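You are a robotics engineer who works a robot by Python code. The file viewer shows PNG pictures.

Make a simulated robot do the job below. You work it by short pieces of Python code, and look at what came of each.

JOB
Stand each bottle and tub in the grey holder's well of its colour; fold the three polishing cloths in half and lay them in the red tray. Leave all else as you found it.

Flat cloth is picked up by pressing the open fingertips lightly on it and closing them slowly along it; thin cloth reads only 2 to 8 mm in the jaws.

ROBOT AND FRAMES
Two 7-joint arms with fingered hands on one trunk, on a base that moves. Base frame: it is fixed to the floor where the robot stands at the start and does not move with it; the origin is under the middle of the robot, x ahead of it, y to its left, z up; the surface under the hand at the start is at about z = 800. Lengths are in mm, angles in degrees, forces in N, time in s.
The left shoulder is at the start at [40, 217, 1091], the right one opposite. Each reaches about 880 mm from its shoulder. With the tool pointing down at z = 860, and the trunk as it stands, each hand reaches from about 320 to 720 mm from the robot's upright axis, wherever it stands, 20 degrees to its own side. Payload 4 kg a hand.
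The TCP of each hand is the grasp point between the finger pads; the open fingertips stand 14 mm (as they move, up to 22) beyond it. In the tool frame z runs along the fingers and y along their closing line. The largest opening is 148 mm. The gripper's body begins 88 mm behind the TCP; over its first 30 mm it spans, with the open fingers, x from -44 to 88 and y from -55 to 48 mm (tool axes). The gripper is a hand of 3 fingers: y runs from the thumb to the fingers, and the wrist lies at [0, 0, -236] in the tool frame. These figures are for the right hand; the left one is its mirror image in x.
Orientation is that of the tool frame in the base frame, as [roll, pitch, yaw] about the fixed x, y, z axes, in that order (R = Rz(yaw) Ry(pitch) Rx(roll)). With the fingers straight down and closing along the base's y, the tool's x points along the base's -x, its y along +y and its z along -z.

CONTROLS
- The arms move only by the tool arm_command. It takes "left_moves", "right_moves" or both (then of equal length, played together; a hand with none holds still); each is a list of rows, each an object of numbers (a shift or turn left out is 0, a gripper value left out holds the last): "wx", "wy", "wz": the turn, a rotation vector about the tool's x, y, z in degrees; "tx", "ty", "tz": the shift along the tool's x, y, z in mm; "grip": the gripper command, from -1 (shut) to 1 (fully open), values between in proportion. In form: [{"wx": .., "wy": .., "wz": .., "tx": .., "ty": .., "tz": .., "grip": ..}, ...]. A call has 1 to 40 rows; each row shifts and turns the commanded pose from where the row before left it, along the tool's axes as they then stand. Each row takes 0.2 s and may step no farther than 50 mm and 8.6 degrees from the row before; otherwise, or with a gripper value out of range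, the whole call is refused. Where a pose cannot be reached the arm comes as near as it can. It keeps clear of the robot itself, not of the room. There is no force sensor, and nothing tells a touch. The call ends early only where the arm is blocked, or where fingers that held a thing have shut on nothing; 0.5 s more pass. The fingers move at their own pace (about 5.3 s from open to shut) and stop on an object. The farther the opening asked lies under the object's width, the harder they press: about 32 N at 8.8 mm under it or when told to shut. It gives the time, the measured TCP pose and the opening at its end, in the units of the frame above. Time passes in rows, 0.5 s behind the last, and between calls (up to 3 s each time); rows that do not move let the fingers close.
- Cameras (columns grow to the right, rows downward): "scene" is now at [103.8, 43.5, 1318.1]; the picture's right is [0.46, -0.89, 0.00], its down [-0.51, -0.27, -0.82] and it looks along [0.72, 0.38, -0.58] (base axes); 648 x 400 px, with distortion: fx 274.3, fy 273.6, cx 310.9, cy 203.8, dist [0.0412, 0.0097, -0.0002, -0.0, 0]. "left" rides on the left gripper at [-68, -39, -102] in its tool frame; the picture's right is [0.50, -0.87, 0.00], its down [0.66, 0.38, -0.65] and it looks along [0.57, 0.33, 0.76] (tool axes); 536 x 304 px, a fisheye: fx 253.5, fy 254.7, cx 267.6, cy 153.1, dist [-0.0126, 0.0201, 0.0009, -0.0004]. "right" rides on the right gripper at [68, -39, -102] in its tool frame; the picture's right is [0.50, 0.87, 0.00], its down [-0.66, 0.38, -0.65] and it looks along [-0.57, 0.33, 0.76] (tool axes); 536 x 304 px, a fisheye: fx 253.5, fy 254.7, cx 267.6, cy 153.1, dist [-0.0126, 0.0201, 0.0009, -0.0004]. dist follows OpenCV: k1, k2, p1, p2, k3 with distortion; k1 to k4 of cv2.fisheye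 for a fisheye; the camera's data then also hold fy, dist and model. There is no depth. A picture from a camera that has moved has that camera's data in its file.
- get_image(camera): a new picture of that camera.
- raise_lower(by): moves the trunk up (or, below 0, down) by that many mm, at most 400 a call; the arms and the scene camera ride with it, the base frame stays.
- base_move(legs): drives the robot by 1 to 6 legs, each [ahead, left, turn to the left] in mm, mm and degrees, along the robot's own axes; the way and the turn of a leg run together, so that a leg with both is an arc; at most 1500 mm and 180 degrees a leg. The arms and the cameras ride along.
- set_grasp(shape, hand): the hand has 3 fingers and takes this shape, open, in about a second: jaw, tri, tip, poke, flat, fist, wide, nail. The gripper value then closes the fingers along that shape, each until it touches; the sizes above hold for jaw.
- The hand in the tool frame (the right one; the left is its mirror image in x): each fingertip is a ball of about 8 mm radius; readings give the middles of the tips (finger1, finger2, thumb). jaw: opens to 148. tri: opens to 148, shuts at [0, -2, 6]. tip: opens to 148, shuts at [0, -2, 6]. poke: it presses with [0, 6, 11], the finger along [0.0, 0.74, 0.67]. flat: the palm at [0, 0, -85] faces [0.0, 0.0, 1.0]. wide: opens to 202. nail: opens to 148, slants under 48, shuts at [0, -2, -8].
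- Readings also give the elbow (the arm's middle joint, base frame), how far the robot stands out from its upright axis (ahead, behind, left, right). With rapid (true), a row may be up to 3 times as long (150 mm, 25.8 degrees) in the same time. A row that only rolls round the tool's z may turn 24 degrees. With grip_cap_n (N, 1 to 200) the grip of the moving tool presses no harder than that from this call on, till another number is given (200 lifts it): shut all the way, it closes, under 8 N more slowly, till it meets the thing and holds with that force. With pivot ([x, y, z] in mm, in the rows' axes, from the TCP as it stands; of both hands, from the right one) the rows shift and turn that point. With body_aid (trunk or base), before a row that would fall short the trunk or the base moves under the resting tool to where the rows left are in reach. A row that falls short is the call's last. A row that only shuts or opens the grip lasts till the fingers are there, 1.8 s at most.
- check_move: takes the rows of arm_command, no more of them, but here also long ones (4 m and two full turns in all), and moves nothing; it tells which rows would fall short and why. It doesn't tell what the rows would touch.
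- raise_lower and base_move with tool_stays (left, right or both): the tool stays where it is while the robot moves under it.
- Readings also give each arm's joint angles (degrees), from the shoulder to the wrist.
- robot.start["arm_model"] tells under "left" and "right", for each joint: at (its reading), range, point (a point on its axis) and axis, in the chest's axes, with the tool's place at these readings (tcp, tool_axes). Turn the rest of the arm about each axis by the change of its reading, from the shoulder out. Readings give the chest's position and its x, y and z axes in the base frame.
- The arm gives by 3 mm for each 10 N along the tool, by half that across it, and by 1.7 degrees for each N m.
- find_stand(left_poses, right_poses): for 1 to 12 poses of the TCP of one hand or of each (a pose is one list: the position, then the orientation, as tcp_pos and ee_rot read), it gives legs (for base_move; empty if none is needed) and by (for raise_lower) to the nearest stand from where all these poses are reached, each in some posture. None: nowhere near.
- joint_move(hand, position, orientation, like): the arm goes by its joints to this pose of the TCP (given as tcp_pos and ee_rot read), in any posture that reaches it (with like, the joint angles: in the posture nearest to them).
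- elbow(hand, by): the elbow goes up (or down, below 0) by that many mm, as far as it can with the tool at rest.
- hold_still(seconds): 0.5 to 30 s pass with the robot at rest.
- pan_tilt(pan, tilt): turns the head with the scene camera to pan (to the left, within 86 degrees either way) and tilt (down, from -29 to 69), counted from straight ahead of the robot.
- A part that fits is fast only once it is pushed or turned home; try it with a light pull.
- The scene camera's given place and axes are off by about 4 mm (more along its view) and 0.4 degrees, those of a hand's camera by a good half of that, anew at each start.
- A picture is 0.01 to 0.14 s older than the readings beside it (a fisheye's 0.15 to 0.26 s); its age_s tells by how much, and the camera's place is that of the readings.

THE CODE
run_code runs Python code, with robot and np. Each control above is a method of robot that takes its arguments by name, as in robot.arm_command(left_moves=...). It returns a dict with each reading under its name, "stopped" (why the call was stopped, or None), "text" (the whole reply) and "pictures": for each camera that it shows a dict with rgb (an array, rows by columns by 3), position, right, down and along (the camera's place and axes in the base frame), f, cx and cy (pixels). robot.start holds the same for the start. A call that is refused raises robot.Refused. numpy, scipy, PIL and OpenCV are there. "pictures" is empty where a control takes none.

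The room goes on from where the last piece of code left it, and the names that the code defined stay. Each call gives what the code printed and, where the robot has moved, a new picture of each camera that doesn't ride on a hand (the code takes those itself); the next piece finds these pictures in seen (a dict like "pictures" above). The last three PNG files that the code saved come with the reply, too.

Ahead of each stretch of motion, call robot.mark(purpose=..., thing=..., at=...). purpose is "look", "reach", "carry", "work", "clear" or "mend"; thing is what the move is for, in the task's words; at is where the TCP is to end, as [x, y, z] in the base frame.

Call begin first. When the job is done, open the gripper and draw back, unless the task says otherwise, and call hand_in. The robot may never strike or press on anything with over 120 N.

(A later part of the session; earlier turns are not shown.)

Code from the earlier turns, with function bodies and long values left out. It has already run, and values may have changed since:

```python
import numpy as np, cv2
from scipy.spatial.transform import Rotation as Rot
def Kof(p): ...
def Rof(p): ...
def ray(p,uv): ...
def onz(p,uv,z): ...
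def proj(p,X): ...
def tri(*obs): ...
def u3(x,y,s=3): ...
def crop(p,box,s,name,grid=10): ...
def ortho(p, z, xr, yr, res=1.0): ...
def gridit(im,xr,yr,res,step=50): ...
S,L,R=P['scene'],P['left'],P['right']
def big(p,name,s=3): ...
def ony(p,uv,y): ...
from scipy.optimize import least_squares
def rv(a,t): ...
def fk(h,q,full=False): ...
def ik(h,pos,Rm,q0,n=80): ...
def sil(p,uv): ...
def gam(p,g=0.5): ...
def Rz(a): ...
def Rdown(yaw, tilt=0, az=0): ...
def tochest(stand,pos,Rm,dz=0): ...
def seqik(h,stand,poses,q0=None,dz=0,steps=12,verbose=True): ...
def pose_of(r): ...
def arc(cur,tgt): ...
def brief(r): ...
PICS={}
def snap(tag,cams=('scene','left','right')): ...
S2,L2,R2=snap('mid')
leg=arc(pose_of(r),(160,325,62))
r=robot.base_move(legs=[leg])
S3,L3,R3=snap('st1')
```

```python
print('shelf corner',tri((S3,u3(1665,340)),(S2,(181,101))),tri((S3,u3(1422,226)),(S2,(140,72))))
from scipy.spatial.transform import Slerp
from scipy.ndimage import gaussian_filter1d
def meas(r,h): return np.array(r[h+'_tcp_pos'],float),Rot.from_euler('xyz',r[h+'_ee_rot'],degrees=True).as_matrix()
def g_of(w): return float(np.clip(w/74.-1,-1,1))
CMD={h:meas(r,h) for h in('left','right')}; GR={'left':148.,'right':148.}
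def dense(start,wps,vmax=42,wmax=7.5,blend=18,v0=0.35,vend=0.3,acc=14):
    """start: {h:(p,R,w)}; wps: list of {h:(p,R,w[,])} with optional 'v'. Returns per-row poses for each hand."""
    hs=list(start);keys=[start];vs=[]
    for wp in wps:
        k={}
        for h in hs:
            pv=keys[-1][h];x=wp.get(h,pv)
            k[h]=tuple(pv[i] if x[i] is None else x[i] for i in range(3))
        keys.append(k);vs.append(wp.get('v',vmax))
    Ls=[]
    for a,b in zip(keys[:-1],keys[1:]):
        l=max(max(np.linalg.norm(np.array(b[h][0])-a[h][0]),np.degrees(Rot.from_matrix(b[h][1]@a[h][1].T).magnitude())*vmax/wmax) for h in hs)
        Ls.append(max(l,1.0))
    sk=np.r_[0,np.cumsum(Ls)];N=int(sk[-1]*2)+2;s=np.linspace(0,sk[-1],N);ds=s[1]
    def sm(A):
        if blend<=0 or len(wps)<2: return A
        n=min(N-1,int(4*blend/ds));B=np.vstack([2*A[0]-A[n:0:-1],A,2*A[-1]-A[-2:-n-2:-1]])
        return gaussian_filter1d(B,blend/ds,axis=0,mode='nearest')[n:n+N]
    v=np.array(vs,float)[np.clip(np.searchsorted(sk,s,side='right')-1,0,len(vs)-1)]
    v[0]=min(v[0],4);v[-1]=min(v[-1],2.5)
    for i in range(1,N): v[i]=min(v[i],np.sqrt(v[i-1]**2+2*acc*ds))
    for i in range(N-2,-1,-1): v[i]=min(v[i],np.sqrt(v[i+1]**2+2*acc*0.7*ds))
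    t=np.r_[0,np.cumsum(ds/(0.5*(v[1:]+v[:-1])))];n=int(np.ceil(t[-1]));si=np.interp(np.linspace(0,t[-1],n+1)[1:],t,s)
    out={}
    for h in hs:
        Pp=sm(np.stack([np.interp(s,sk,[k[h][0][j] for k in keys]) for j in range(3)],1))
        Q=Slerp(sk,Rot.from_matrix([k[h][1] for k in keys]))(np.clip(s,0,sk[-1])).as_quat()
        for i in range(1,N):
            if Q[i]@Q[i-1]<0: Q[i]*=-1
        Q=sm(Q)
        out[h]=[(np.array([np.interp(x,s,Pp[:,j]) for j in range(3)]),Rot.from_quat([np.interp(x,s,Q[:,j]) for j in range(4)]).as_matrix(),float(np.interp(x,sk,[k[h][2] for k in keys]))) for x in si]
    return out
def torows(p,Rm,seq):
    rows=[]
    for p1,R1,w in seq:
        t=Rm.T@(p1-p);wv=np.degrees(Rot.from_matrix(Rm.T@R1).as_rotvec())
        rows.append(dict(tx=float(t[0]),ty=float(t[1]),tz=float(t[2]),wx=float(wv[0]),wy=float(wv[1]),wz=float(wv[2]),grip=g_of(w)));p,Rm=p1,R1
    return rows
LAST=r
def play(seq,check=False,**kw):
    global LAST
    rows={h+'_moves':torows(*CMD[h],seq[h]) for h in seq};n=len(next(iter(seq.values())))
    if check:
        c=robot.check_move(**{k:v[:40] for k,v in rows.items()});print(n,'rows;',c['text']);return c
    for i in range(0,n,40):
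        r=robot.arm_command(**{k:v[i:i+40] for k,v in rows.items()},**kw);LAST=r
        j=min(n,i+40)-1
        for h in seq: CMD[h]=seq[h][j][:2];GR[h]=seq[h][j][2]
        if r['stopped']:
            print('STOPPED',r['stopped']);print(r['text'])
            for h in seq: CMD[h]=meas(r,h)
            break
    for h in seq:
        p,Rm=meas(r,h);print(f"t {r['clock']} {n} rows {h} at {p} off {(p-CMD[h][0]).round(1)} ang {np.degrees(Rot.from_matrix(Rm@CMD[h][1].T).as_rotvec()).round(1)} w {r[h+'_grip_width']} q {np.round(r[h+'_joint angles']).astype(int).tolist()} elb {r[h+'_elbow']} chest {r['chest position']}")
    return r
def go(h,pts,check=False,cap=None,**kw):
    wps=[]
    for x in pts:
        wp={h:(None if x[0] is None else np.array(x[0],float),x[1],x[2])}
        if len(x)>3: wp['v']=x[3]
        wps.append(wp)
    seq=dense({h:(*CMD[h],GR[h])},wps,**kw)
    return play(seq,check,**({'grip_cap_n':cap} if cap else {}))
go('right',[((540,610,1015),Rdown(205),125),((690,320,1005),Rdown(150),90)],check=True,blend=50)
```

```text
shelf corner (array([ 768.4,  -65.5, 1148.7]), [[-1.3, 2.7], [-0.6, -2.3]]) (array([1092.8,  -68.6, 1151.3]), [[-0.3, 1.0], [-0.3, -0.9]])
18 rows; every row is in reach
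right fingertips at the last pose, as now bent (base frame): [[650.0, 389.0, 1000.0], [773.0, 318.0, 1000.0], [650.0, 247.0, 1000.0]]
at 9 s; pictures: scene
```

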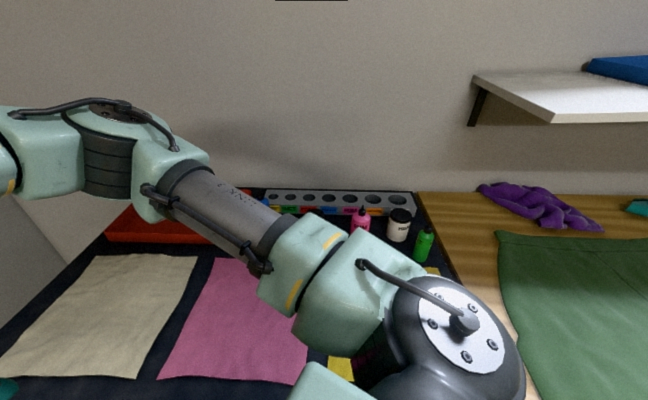

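```python
robot.mark(purpose="reach",thing="white tub",at=[822,140,860])
r=go('right',[((540,610,1015),Rdown(205),125),((690,320,1005),Rdown(150),90)],blend=50)
S4,R4=snap('a1',('scene','right'));big(R4,'a.png');big(S4,'b.png')
print(r['right_fingertips'])
```

```text
t 14.2 18 rows right at [ 690.9  318.3 1005.9] off [ 0.9 -1.7  0.9] ang [-0.3 -0.1  0.1] w 88.5 q [100, 95, -66, 124, -145, 165, 141] elb [687.0, 76.0, 1103.0] chest [158.8, 323.2, 1090.7]
[[45.6, 25.9, 5.6], [-46.0, 26.0, 6.5], [-0.1, -53.0, 5.6]]
at 14 s; pictures: scene, a.png, b.png
```

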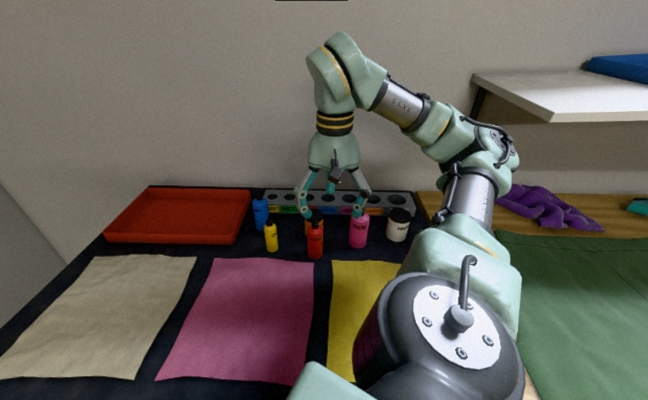

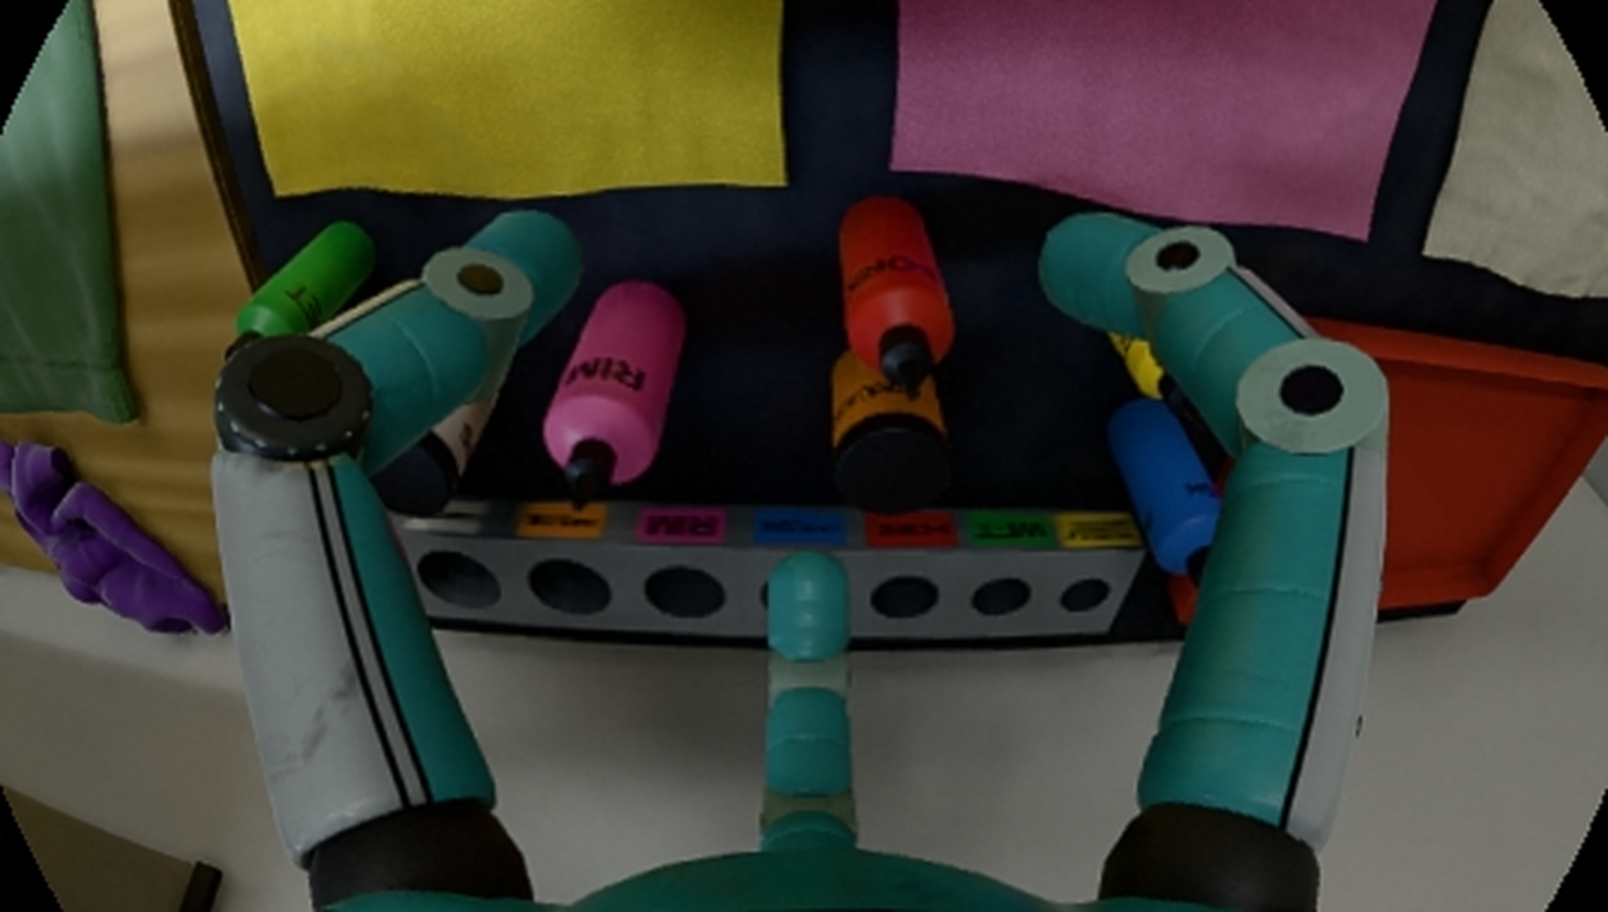

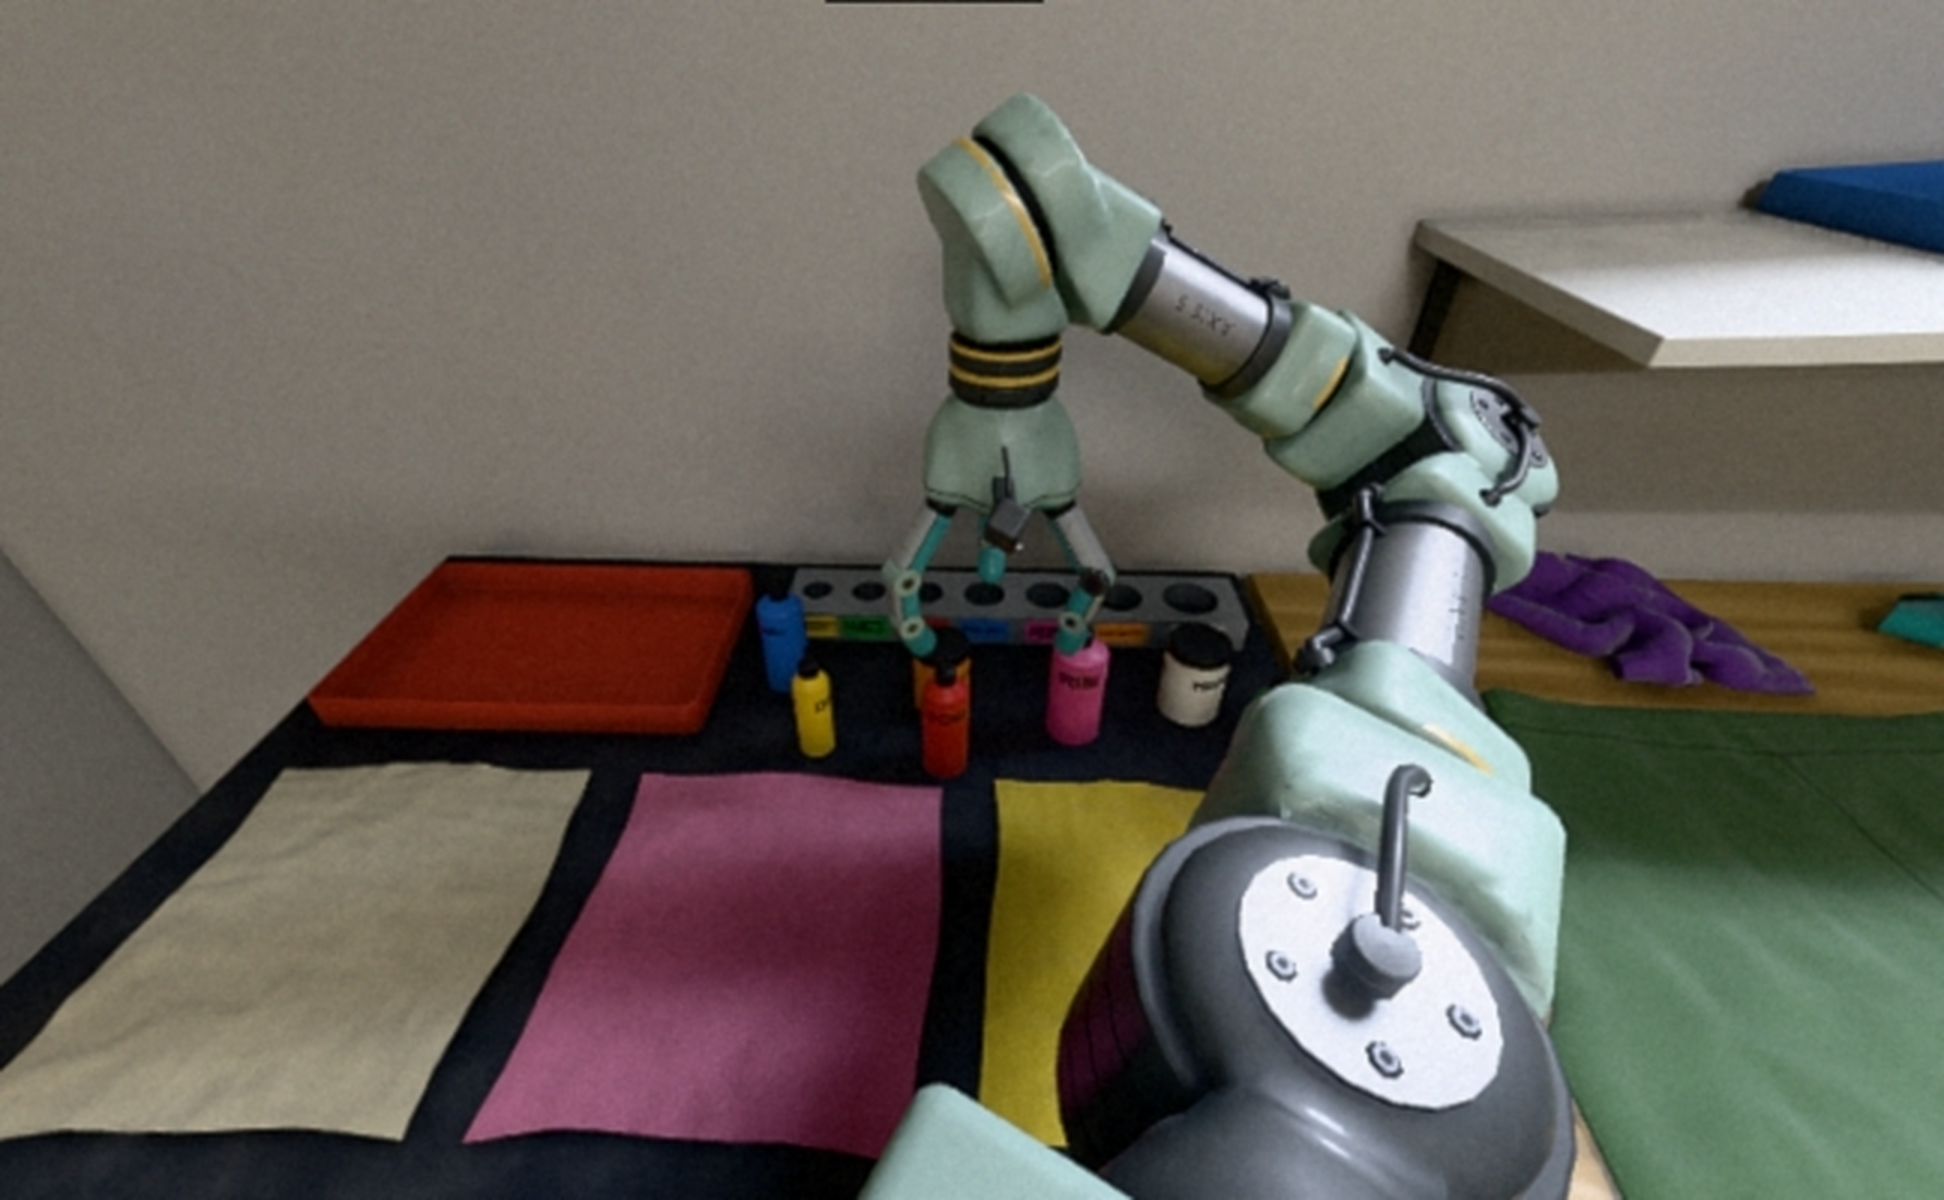

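```python
crop(gam(R4,0.7),(60,55,245,215),7,'a.png',10)
crop(gam(R4,0.7),(245,55,430,225),7,'b.png',10)
crop(gam(S4,0.7),(240,180,430,270),9,'c.png',10)
def finger_pt(p,uv,azdeg,off):
    # point in the tool frame on the plane of a finger (tool azimuth), shifted sideways by off
    T,A=meas(p['read'],'right');o=A.T@(p['position']-T);d=A.T@ray(p,uv)
    e=np.array([np.cos(np.radians(azdeg)),np.sin(np.radians(azdeg)),0]);n=np.array([-e[1],e[0],0])
    n*=np.sign(n@o);X=o+d*(off-n@o)/(n@d);return round(X@e,1),round(X[2],1)
for off in (9,11):
    print(off,'w88',[finger_pt(R4,u3(*uv),30,off) for uv in [(1312,388),(1180,257)]],finger_pt(R4,u3(1085,268),30,0),'w148',[finger_pt(R3,u3(*uv),30,off) for uv in [(1320,389),(1273,226)]],finger_pt(R3,u3(1238,195),30,0))
print('base',finger_pt(R3,u3(1220,830),30,0),'knuckle rim',finger_pt(R4,u3(1389,392),30,9),finger_pt(R4,u3(1236,392),30,9))
```

```text
Traceback (most recent call last):
  File "code17", line 11, in <module>
    print(off,'w88',[finger_pt(R4,u3(*uv),30,off) for uv in [(1312,388),(1180,257)]],finger_pt(R4,u3(1085,268),30,0),'w148',[finger_pt(R3,u3(*uv),30,off) for uv in [(1320,389),(1273,226)]],finger_pt(R3,u3(1238,195),30,0))
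                     ~~~~~~~~~^^^^^^^^^^^^^^^^^^^
  File "code17", line 7, in finger_pt
    T,A=meas(p['read'],'right');o=A.T@(p['position']-T);d=A.T@ray(p,uv)
        ~~~~^^^^^^^^^^^^^^^^^^^
  File "code15", line 5, in meas
    def meas(r,h): return np.array(r[h+'_tcp_pos'],float),Rot.from_euler('xyz',r[h+'_ee_rot'],degrees=True).as_matrix()
                                   ~^^^^^^^^^^^^^^
KeyError: 'right_tcp_pos'
at 14 s; pictures: a.png, b.png, c.png
```

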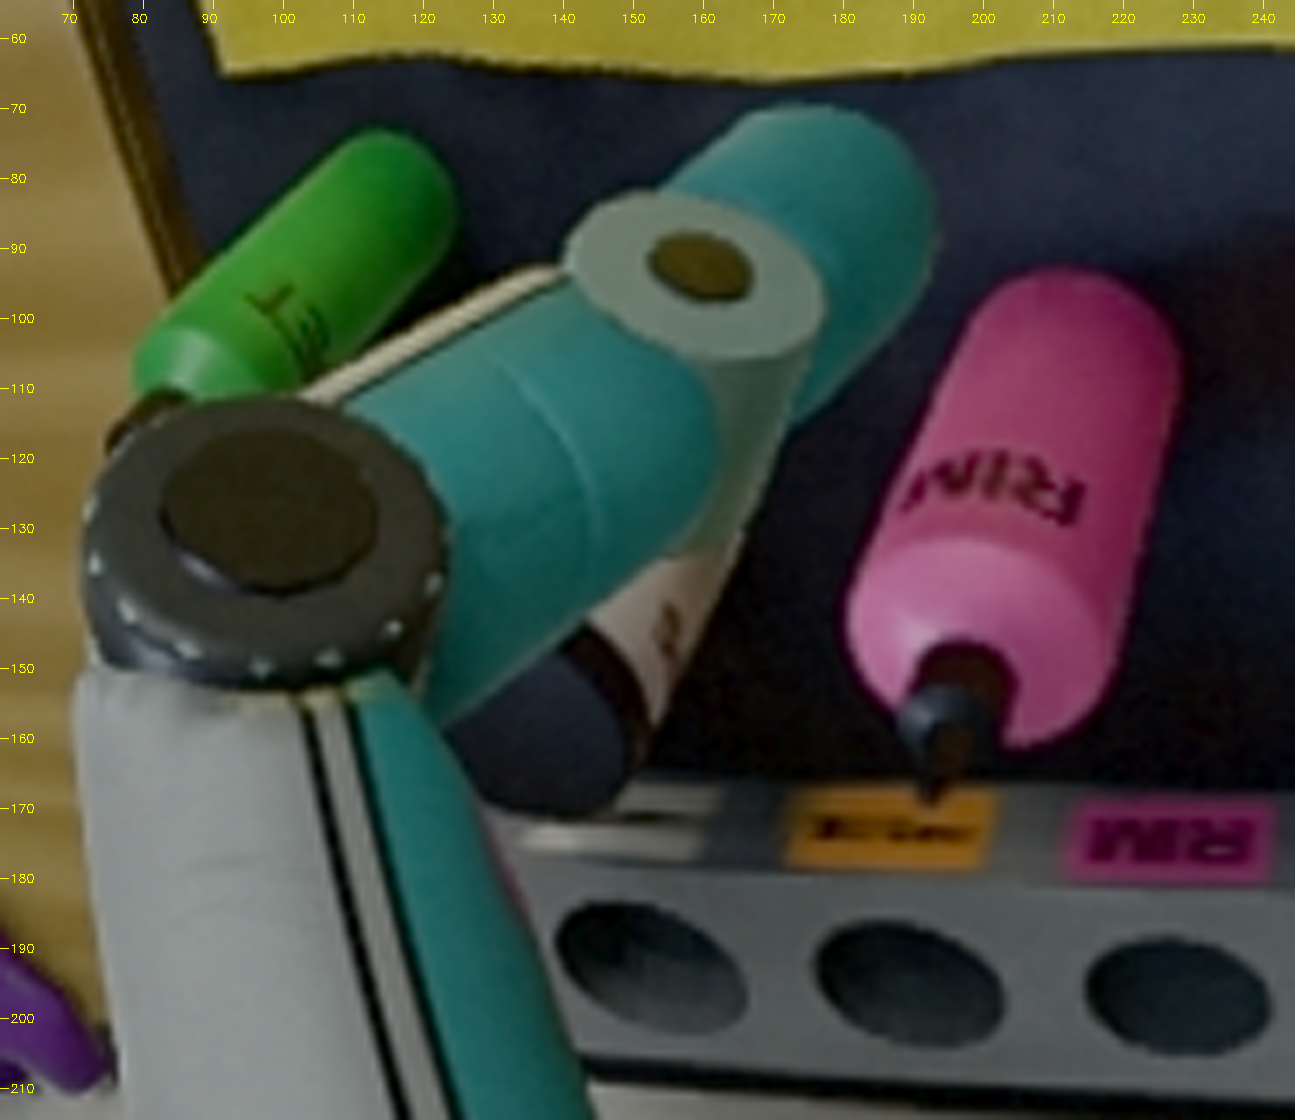

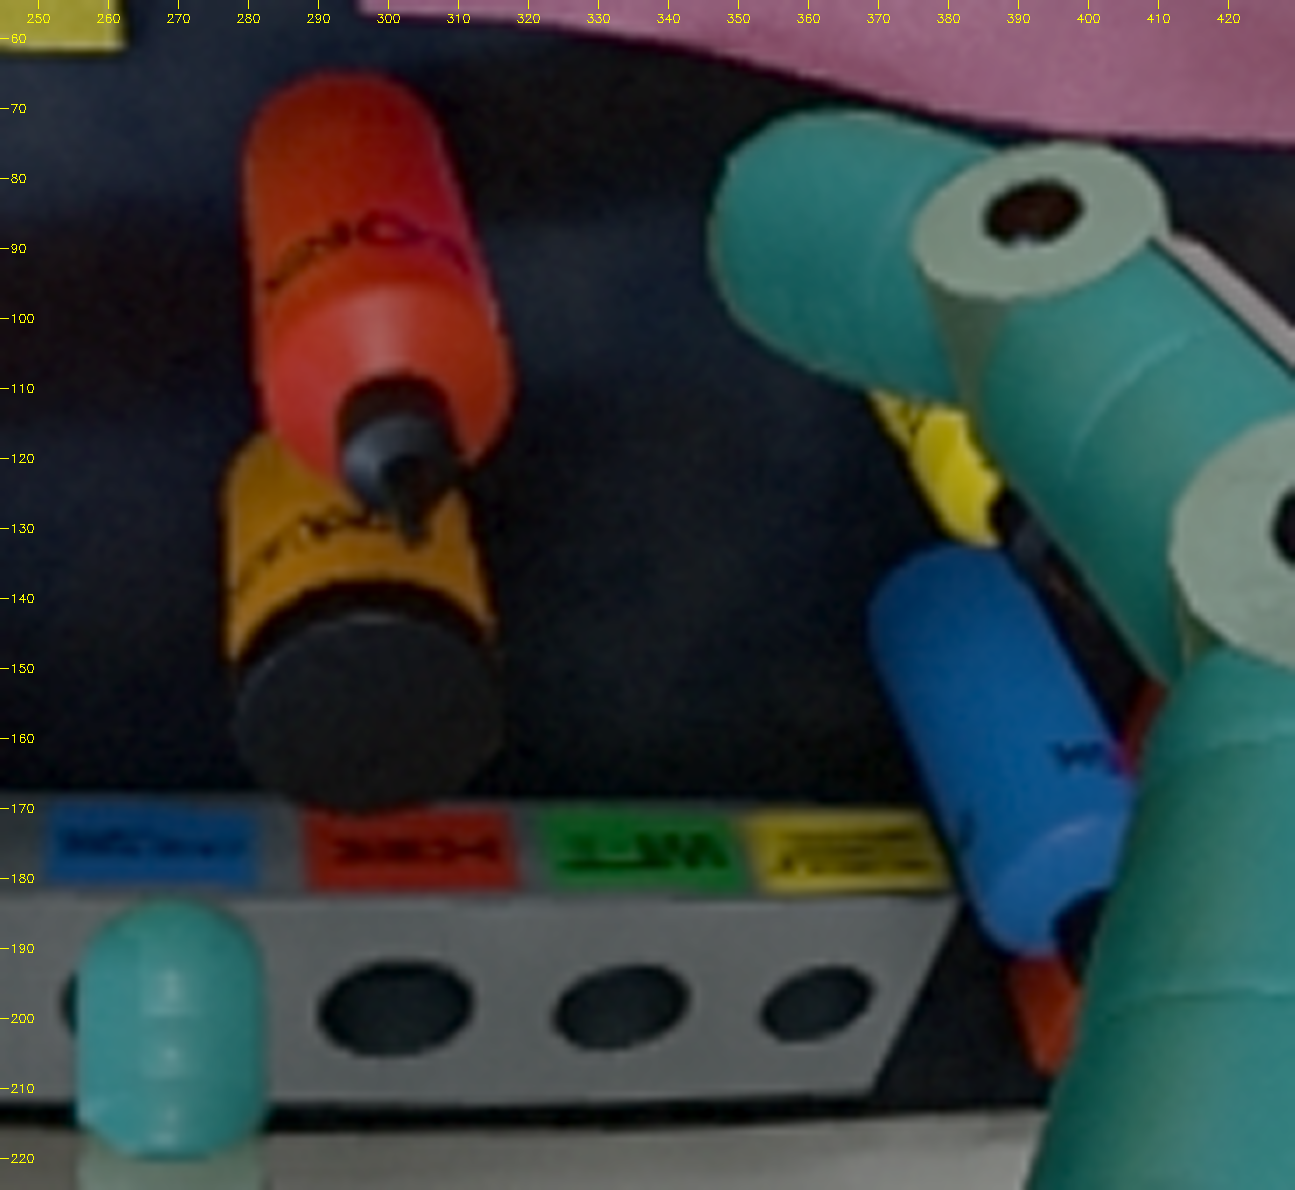

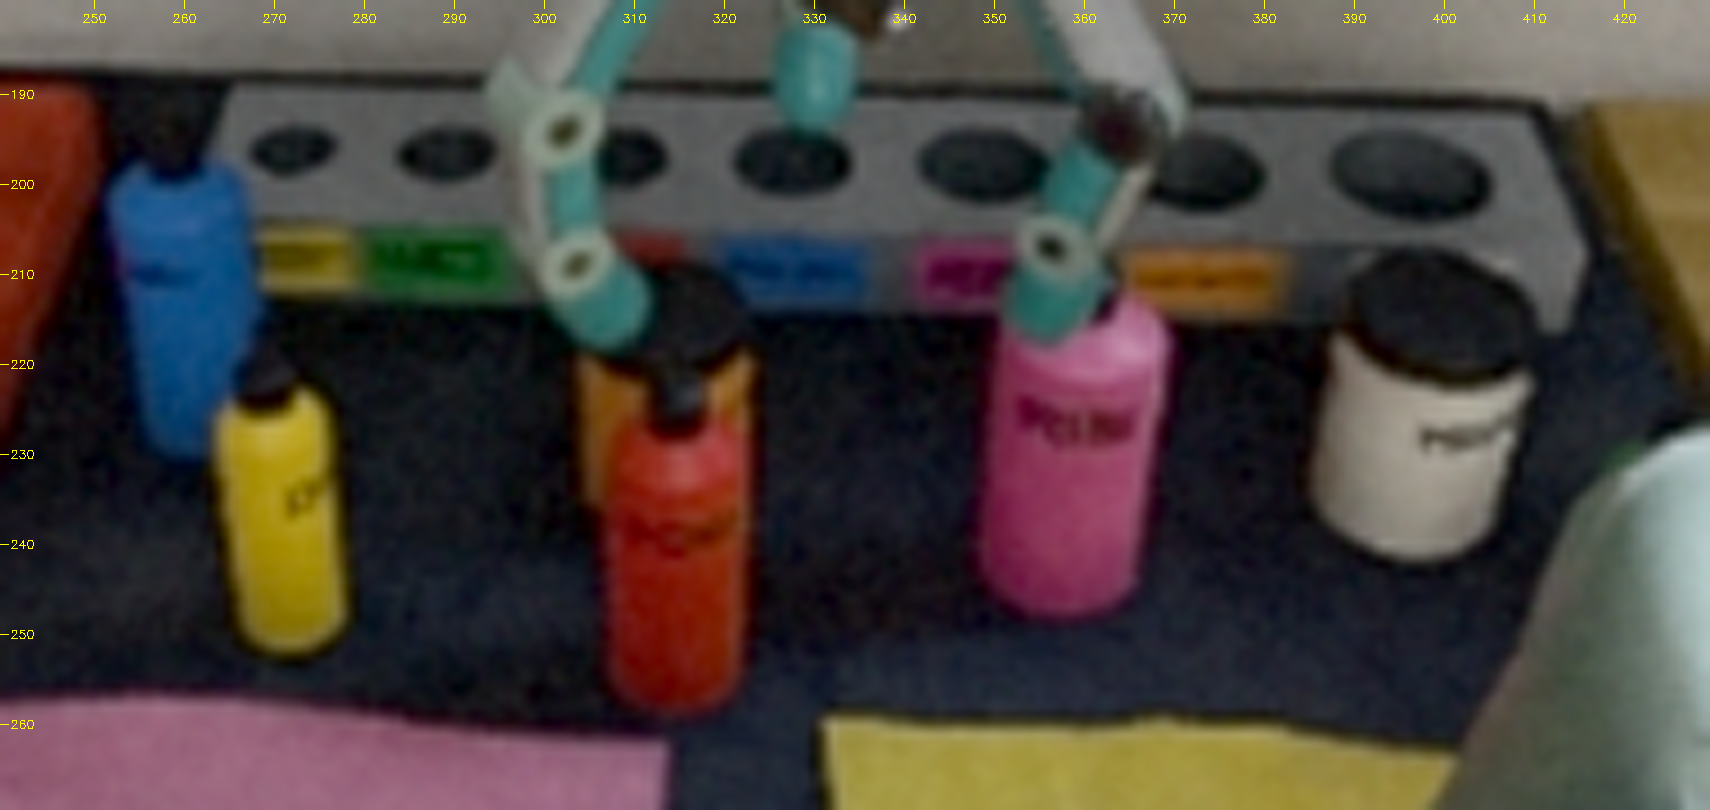

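```python
from scipy.ndimage import map_coordinates
MO={'right':(np.array([68.,-39,-102]),None),'left':(None,None)}
for h,p in (('right',R),('left',L)):
    T,A=meas(robot.start,h);MO[h]=(A.T@(p['position']-T),A.T@Rof(p));print(h,MO[h][0].round(1))
def toolpose(p,h='right'):
    A=Rof(p)@np.linalg.inv(MO[h][1]);return p['position']-A@MO[h][0],A
def finger_pt(p,uv,azdeg,off):
    T,A=toolpose(p);o=A.T@(p['position']-T);d=A.T@ray(p,uv)
    e=np.array([np.cos(np.radians(azdeg)),np.sin(np.radians(azdeg)),0]);n=np.array([-e[1],e[0],0])
    n*=np.sign(n@o);X=o+d*(off-n@o)/(n@d);return (round(float(X@e),1),round(float(X[2]),1))
for off in (9,11):
    print(off,'w88',[finger_pt(R4,u3(*uv),30,off) for uv in [(1312,388),(1180,257)]],finger_pt(R4,u3(1085,268),30,0),'w148',[finger_pt(R3,u3(*uv),30,off) for uv in [(1320,389),(1273,226)]],finger_pt(R3,u3(1238,195),30,0))
print('base',finger_pt(R3,u3(1220,830),30,0),'knuckle rim',finger_pt(R4,u3(1389,392),30,9),finger_pt(R4,u3(1236,392),30,9))
def samp(p,uv,img=None):
    img=p['rgb'].astype(float) if img is None else img
    if img.ndim==2: return map_coordinates(img,[uv[:,1],uv[:,0]],order=3,mode='nearest')
    return np.stack([map_coordinates(img[...,k],[uv[:,1],uv[:,0]],order=3,mode='nearest') for k in range(3)],1)
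def well_edges(p,c,r,z,span=6):
    g=p['rgb'].astype(float).mean(2);sat=p['rgb'].astype(float);out=[]
    an=np.linspace(0,2*np.pi,48,endpoint=False);rr=np.arange(r-span,r+span,0.25)
    X=np.stack([c[0]+np.outer(np.cos(an),rr),c[1]+np.outer(np.sin(an),rr),np.full((48,len(rr)),z)],2)
    uv=proj(p,X.reshape(-1,3));col=samp(p,uv).reshape(48,-1,3);v=col.mean(2);uv=uv.reshape(48,-1,2)
    for i in range(48):
        if (np.ptp(col[i],axis=1)/v[i].max()).max()>0.33: continue
        d=gaussian_filter1d(v[i],2,order=1);k=d.argmax()
        if k<3 or k>len(rr)-4 or v[i][-4:].mean()<1.15*v[i][:k].min(): continue
        a,b,cc=d[k-1:k+2];kk=k+0.5*(a-cc)/(a-2*b+cc)
        out.append([np.interp(kk,np.arange(len(rr)),uv[i,:,j]) for j in (0,1)])
    return np.array(out)
def fit_well(p,c,r,z):
    for span in (7,4,3.5):
        e=well_edges(p,c,r,z,span)
        if len(e)<12: return None
        X=onz(p,e,z)[:,:2];s=least_squares(lambda x:np.linalg.norm(X-x[:2],axis=1)-x[2],[*c[:2],r],loss='cauchy',f_scale=0.5)
        c,r=s.x[:2],s.x[2]
    return c,r,e[np.abs(s.fun)<1.2],np.median(np.abs(s.fun))
NAMES=['yellow','green','red','blue','pink','orange','white']
WR=dict(zip(NAMES,[15,17,19,21,23,25,27]))
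px4=dict(yellow=(361.3,198),green=(333.3,198.5),red=(301.2,198.6),pink=(228,196.8),orange=(189.6,195.2),white=(152.8,192.8))
ps4=dict(yellow=(272,196.3),green=(289.2,196.6),red=(308,197),blue=(327.6,197.6),pink=(349,198),orange=(372.5,198.5),white=(396.4,199))
for n in px4:
    X,_=tri((R4,px4[n]),(S4,ps4[n]));f=fit_well(R4,onz(R4,px4[n],835),WR[n],835);print(n,X,f[0].round(1),round(f[1],1),len(f[2]),round(f[3],2), onz(S4,ps4[n],835).round(1))
print('holder front bottom',onz(R4,(300,168.7),800).round(1),'front top',onz(R4,(300,182.7),835).round(1))
print('cloth corners',tri((R4,u3(787,185)),(S4,(331,259.5))),tri((R4,u3(891,169)),(S4,(314,262))),tri((R4,u3(1369,241)),(S4,u3(641,773))))
```

```text
right [  68.6  -39.  -102.5]
left [ -68.2  -39.1 -101.2]
9 w88 [(66.8, -47.3), (64.3, -15.6)] (53.8, 5.7) w148 [(67.4, -47.9), (78.4, -17.7)] (84.4, 7.6)
11 w88 [(65.8, -49.2), (63.5, -18.6)] (53.8, 5.7) w148 [(66.5, -49.7), (77.1, -20.5)] (84.4, 7.6)
base (41.6, -83.0) knuckle rim (73.7, -52.3) (59.2, -43.2)
yellow [948.7 484.8 839. ] [954.5 487.5] 15.6 48 0.24 [953.8 485.8 835. ]
green [945.5 431.4 841. ] [953.3 434.1] 17.6 48 0.35 [954.  432.4 835. ]
red [935.  373.5 848.2] [952.3 376.3] 19.7 48 0.31 [953.8 374.2 835. ]
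pink [936.4 251.6 845.4] [949.6 249.9] 23.5 48 0.27 [952.7 248.1 835. ]
orange [956.8 176.6 829.5] [948.1 180.7] 25.4 47 0.3 [952.3 176.6 835. ]
white [951.2 105.3 833. ] [946.8 107.8] 27.4 47 0.31 [952.1 104.5 835. ]
holder front bottom [913.9 373.7 800. ] front top [910.9 370.4 835. ]
cloth corners (array([721.4, 309.8, 810.9]), [[-0.9, -0.1], [-0.5, -0.0]]) (array([713.9, 351.7, 809.3]), [[-1.3, -0.3], [-0.7, -0.2]]) (array([721.6, 598.9, 811. ]), [[-0.7, -0.9], [-0.4, -0.6]])
at 14 s; pictures: none, as the robot has not moved
```

```python
ZT=800.
def outline(p,c,r,z0,z1,n=14,top=False):
    """3D outline points of an upright cylinder and the outward direction for each"""
    o=p['position'];v=o[:2]-np.array(c[:2]);D=np.linalg.norm(v);a0=np.arctan2(v[1],v[0]);da=np.arccos(min(r/D,1))
    Xs=[];Ns=[]
    for sgn in(-1,1):
        a=a0+sgn*da;e=np.array([np.cos(a),np.sin(a),0])
        for z in np.linspace(z0+4,z1-3,n): Xs.append(np.r_[c[:2],z]+r*e);Ns.append(e)
    for a in np.linspace(a0-da*0.8,a0+da*0.8,n):
        e=np.array([np.cos(a),np.sin(a),0]);Xs.append(np.r_[c[:2],z0+0.7]+r*e);Ns.append(e)
    return np.array(Xs),np.array(Ns)
HUE=dict(yellow=(50,10),green=(118,20),red=(6,12),blue=(212,10),pink=(328,14),orange=(32,8))
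def iscol(name,col):
    hsv=cv2.cvtColor(np.clip(col,0,255).astype(np.float32)[None]/255,cv2.COLOR_RGB2HSV)[0]
    if name=='white': return (hsv[:,1]<0.45)&(hsv[:,2]>0.2)&(hsv[:,0]<70)|((hsv[:,1]<0.12)&(hsv[:,2]>0.42))
    h,t=HUE[name];return (np.abs((hsv[:,0]-h+180)%360-180)<t)&(hsv[:,1]>0.42)&(hsv[:,2]>0.13)
def cyl_edges(p,name,c,r,z0,z1,span=4):
    X,N=outline(p,c,r,z0,z1);uv=proj(p,X);nn=proj(p,X+N)-uv
    n3=len(X)//3;tg=np.vstack([np.gradient(uv[i*n3:(i+1)*n3],axis=0) for i in range(3)]);nr=np.c_[tg[:,1],-tg[:,0]];nr/=np.linalg.norm(nr,axis=1)[:,None];nr*=np.sign((nr*nn).sum(1))[:,None]
    ts=np.arange(-span-2,span+2.01,0.25);col=samp(p,(uv[:,None]+ts[None,:,None]*nr[:,None]).reshape(-1,2)).reshape(len(uv),-1,3);out=[]
    for i in range(len(uv)):
        if not(3<uv[i,0]<p['rgb'].shape[1]-4 and 3<uv[i,1]<p['rgb'].shape[0]-4): continue
        d=np.linalg.norm(gaussian_filter1d(col[i],2,axis=0,order=1),axis=1);d[:8]=0;d[-8:]=0;k=d.argmax()
        ins,outs=col[i,k-8],col[i,k+8]
        if not iscol(name,ins[None])[0] or iscol(name,outs[None])[0]: continue
        hs=cv2.cvtColor(np.clip(outs,0,255).astype(np.float32)[None,None]/255,cv2.COLOR_RGB2HSV)[0,0]
        if 165<hs[0]<200 and hs[1]>0.3 and hs[2]>0.15: continue
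        out.append((i,uv[i]+ts[k]*nr[i],nr[i]))
    return out
def fit_cyl(name,views,c,r,z1,z0=None,fixr=False,spans=(5,3,2)):
    z0=ZT if z0 is None else z0;x=np.array([c[0],c[1],r],float)
    for span in spans:
        E=[cyl_edges(p,name,x,x[2],z0,z1,span) for p in views]
        def res(y):
            o=[]
            for p,e in zip(views,E):
                if not e: continue
                uv=proj(p,outline(p,y,y[2],z0,z1)[0]);o+=[(uv[i]-q)@n for i,q,n in e]
            return np.r_[o,(y[2]-r)*(30 if fixr else 0.2),(y[:2]-x[:2])*0.02]
        s=least_squares(res,x,loss='cauchy',f_scale=0.5);x=s.x
    return x.round(1),[len(e) for e in E],round(float(np.median(np.abs(s.fun))),2)
OB=dict(yellow=[765,462,13.5,872],green=[738,92,15.5,880],red=[747,347,17.5,882],blue=[850,498,19.5,895],pink=[792,240,21.5,880],orange=[825,352,23.5,860],white=[822,140,25.5,860])
for n,o in OB.items():
    print(n)
    for tag,v in (('R4',[R4]),('S3/4',[S3,S4]),('R',[R]),('R+R4',[R,R4]),('all',[S,S2,S3,S4,R,R4])):
        print('   ',tag,fit_cyl(n,v,o,o[2],o[3]))
def height(p,uv,c,dr=0):
    o=p['position'];d=ray(p,uv);v=np.array(c[:2])-o[:2];t=(v@d[:2])/(d[:2]@d[:2])-dr/np.linalg.norm(d[:2]);return round(o[2]+t*d[2],1)
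print('white lid',height(S4,(399.3,214),OB['white']),'lid bottom',height(S4,(398,222.3),OB['white'],26))
print('orange lid',height(R4,(297,156.5),OB['orange']),'lid bottom',height(R4,(296,137.7),OB['orange'],23.5))
print('red tip',height(R4,(303.5,132),OB['red']),'shoulder',height(R4,(298,95.5),OB['red'],17.5),'neck',height(R4,(301,108),OB['red'],6))
print('pink tip',height(R4,(192,169.5),OB['pink']),'shoulder',height(R4,(204,131.5),OB['pink'],21.5),'neck',height(R4,(198,146.5),OB['pink'],7))
print('blue tip',height(S,(293,150.5),OB['blue']),'shoulder',height(R4,(395,172.5),OB['blue'],19.5),'neck',height(S4,(259,199.5),OB['blue'],7))
print('yellow tip',height(R,(332,284),OB['yellow']),'shoulder',height(S4,(269.7,227),OB['yellow'],13.5),'neck',height(S4,(269,225),OB['yellow'],6))
print('green shoulder',height(R4,(92,103.5),OB['green'],15.5),'neck',height(R,(190,234.5),OB['green'],6))
```

```text
yellow
    R4 (array([764.9, 461.8,  13.5]), [6], 0.0)
    S3/4 (array([766.7, 461. ,  14.7]), [0, 42], 0.02)
    R (array([763. , 462.8,  14.7]), [42], 0.01)
    R+R4 (array([763.3, 462.7,  15. ]), [42, 6], 0.0)
    all (array([763.4, 460.9,  14.1]), [42, 0, 0, 42, 42, 5], 0.29)
green
    R4 (array([744. ,  92. ,  16.9]), [28], 0.03)
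    S3/4 (array([748.5,  89.8,  16.9]), [34, 0], 0.1)
    R (array([740.3,  91.3,  16.7]), [42], 0.02)
    R+R4 (array([743.9,  92.1,  16.9]), [40, 29], 0.24)
    all (array([743.9,  91.9,  16.9]), [0, 38, 33, 0, 40, 29], 0.28)
red
    R4 (array([748.4, 351.9,  18.9]), [36], 0.05)
    S3/4 (array([750.7, 349.5,  18.9]), [0, 41], 0.05)
    R (array([745. , 350.6,  18.6]), [40], 0.19)
    R+R4 (array([747.9, 352. ,  18.9]), [42, 37], 0.25)
    all (array([747.8, 351.6,  18.8]), [39, 7, 0, 37, 42, 38], 0.48)
blue
    R4 (array([853. , 503.2,  20.3]), [38], 0.22)
    S3/4 (array([853.4, 500.6,  19.8]), [3, 32], 0.18)
    R (array([849. , 499.8,  19.2]), [37], 0.18)
    R+R4 (array([852.6, 503. ,  20.1]), [37, 37], 0.26)
    all (array([851.5, 500.9,  19.3]), [24, 0, 3, 33, 37, 38], 0.37)
pink
    R4 (array([793.2, 239.1,  22.8]), [42], 0.04)
    S3/4 (array([797.1, 237.3,  23. ]), [14, 41], 0.03)
    R (array([788.8, 234.5,  19.7]), [25], 0.16)
    R+R4 (array([793.1, 239.2,  22.8]), [25, 42], 0.23)
    all (array([794.4, 238.4,  22.9]), [40, 30, 12, 41, 25, 42], 0.3)
orange
    R4 (array([826.1, 356.4,  24.8]), [25], 0.11)
    S3/4 (array([814.4, 354.2,  24.3]), [0, 12], 0.06)
    R (array([820.1, 353.5,  23.6]), [14], 0.09)
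    R+R4 (array([824.9, 356.2,  24.6]), [15, 24], 0.17)
    all (array([827.2, 356.1,  25.2]), [20, 11, 0, 13, 15, 24], 0.47)
white
    R4 (array([819.9, 135.8,  25.5]), [4], 0.15)
    S3/4 (array([828.5, 128.8,  26.4]), [40, 40], 0.04)
    R (array([815.4, 135.7,  19.7]), [26], 0.06)
    R+R4 (array([824.4, 138. ,  20.3]), [24, 5], 0.29)
    all (array([828.2, 128.9,  26.4]), [7, 21, 40, 40, 19, 5], 0.23)
white lid 879.9 lid bottom 872.8
orange lid 869.3 lid bottom 861.0
red tip 924.0 shoulder 887.0 neck 892.5
pink tip 926.9 shoulder 887.6 neck 897.9
blue tip 926.0 shoulder 891.6 neck 900.8
yellow tip 908.5 shoulder 884.8 neck 885.0
green shoulder 880.7 neck 887.0
at 14 s; pictures: none, as the robot has not moved
```

```python
# name: x,y,r,shoulder z,tip z
OB=dict(yellow=[764,462.7,14,880,912],green=[744,92,16,882,918],red=[748.4,352,18,886,925],blue=[852.6,503,20,892,932],pink=[793.2,239.1,22,888,928],orange=[826,356.4,24,870,870],white=[824.5,131.5,26,880,880])
WELL=dict(yellow=[954.5,487.5],green=[953.3,434.1],red=[952.3,376.3],blue=[951,315.2],pink=[949.6,249.9],orange=[948.1,180.7],white=[946.8,107.8])
def finger_chain(w):
    rt=w/2+8;k1=np.interp(w,[0,40,88,148],[52,61,66,67]);z1=np.interp(w,[0,40,88,148],[-38,-43,-48,-49]);k2=np.interp(w,[0,40,88,148],[29,45,64,78]);z2=np.interp(w,[0,40,88,148],[-11,-13,-17,-19])
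    return np.array([(36,-90),(k1,z1),(k2,z2),(rt,6)])
def hand_pts(T,A,w,h='right'):
    ch=finger_chain(w);q=np.vstack([np.linspace(a,b,7) for a,b in zip(ch[:-1],ch[1:])]);o=[]
    for az in (30,150,270): o.append(np.c_[q[:,0]*np.cos(np.radians(az)),q[:,0]*np.sin(np.radians(az)),q[:,1],np.full(len(q),10.5)])
    s=1 if h=='right' else -1
    o.append([[s*74,-42,-110,24]]);o.append([[0,0,-110,25]]);o=np.vstack(o)
    return o[:,:3]@A.T+T,o[:,3]
def clear(T,A,w,skip=(),objs=None):
    X,rad=hand_pts(np.array(T,float),A,w);best=(999,None)
    for n,o in (objs or OB).items():
        if n in skip: continue
        dr=np.hypot(X[:,0]-o[0],X[:,1]-o[1]);d=np.hypot(np.maximum(dr-o[2],0),np.maximum(X[:,2]-o[3],0))
        if o[4]>o[3]: d=np.minimum(d,np.hypot(np.maximum(dr-8,0),np.maximum(X[:,2]-o[4],0)))
        m=(d-rad).min()
        if m<best[0]: best=(round(float(m)),n)
    return best
ORDER=['white','orange','pink','blue','red','green','yellow']
ZG=dict(white=868,orange=860,pink=880,blue=882,red=878,green=874,yellow=872)
ob={k:list(v) for k,v in OB.items()}
for n in ORDER:
    d=2*ob[n][2]
    print(n,'pick ',[(y,clear([*ob[n][:2],ZG[n]],Rdown(y),d+18,[n],ob)[0]) for y in range(90,200,10)])
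    print(n,'place',[(y,clear([*WELL[n],ZG[n]+3],Rdown(y),d+12,[n],ob)[0]) for y in range(90,200,10)])
    ob[n][:2]=WELL[n];ob[n][3]+=4;ob[n][4]+=4
r=go('right',[((795,172,975),Rdown(168),76),((824.5,131.5,935),Rdown(175),72)],blend=20,vmax=36)
S5,R5=snap('white_hover',('scene','right'));big(gam(R5,0.8),'a.png');print(r['right_fingertips'])
```

```text
white pick  [(90, 20), (100, 12), (110, 7), (120, 7), (130, 11), (140, 18), (150, 24), (160, 30), (170, 36), (180, 36), (190, 37)]
white place [(90, 105), (100, 99), (110, 97), (120, 99), (130, 105), (140, 107), (150, 104), (160, 104), (170, 107), (180, 111), (190, 115)]
orange pick  [(90, -9), (100, -7), (110, -1), (120, 8), (130, 18), (140, 23), (150, 21), (160, 21), (170, 24), (180, 15), (190, 5)]
orange place [(90, 2), (100, 11), (110, 20), (120, 26), (130, 19), (140, 9), (150, 0), (160, -9), (170, -10), (180, -10), (190, -10)]
pink pick  [(90, 48), (100, 52), (110, 53), (120, 46), (130, 42), (140, 40), (150, 41), (160, 44), (170, 50), (180, 58), (190, 67)]
pink place [(90, 8), (100, 14), (110, 20), (120, 25), (130, 19), (140, 12), (150, 7), (160, 2), (170, -1), (180, -1), (190, 0)]
blue pick  [(90, 31), (100, 24), (110, 20), (120, 20), (130, 25), (140, 32), (150, 41), (160, 49), (170, 56), (180, 56), (190, 48)]
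blue place [(90, 3), (100, 11), (110, 18), (120, 23), (130, 17), (140, 9), (150, 1), (160, -5), (170, -10), (180, -10), (190, -9)]
red pick  [(90, 41), (100, 35), (110, 32), (120, 33), (130, 38), (140, 46), (150, 55), (160, 63), (170, 71), (180, 66), (190, 58)]
red place [(90, 1), (100, 10), (110, 17), (120, 22), (130, 15), (140, 8), (150, -1), (160, -9), (170, -10), (180, -10), (190, -10)]
green pick  [(90, 143), (100, 142), (110, 133), (120, 124), (130, 117), (140, 112), (150, 110), (160, 110), (170, 113), (180, 118), (190, 125)]
green place [(90, 1), (100, 9), (110, 16), (120, 21), (130, 15), (140, 8), (150, 0), (160, -8), (170, -10), (180, -10), (190, -10)]
yellow pick  [(90, 135), (100, 128), (110, 119), (120, 113), (130, 109), (140, 107), (150, 108), (160, 112), (170, 117), (180, 125), (190, 134)]
yellow place [(90, 1), (100, 9), (110, 15), (120, 19), (130, 14), (140, 7), (150, -1), (160, -8), (170, -10), (180, -10), (190, -10)]
t 16.7 10 rows right at [826.  129.6 935.1] off [ 1.5 -1.9  0.1] ang [0.2 0.2 0.2] w 73.1 q [81, 117, -72, 95, -128, 124, 93] elb [599.0, -28.0, 1123.0] chest [159.0, 322.3, 1091.6]
[[38.7, 22.3, 6.2], [-38.4, 21.9, 6.0], [0.7, -45.2, 5.1]]
at 17 s; pictures: scene, a.png
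```

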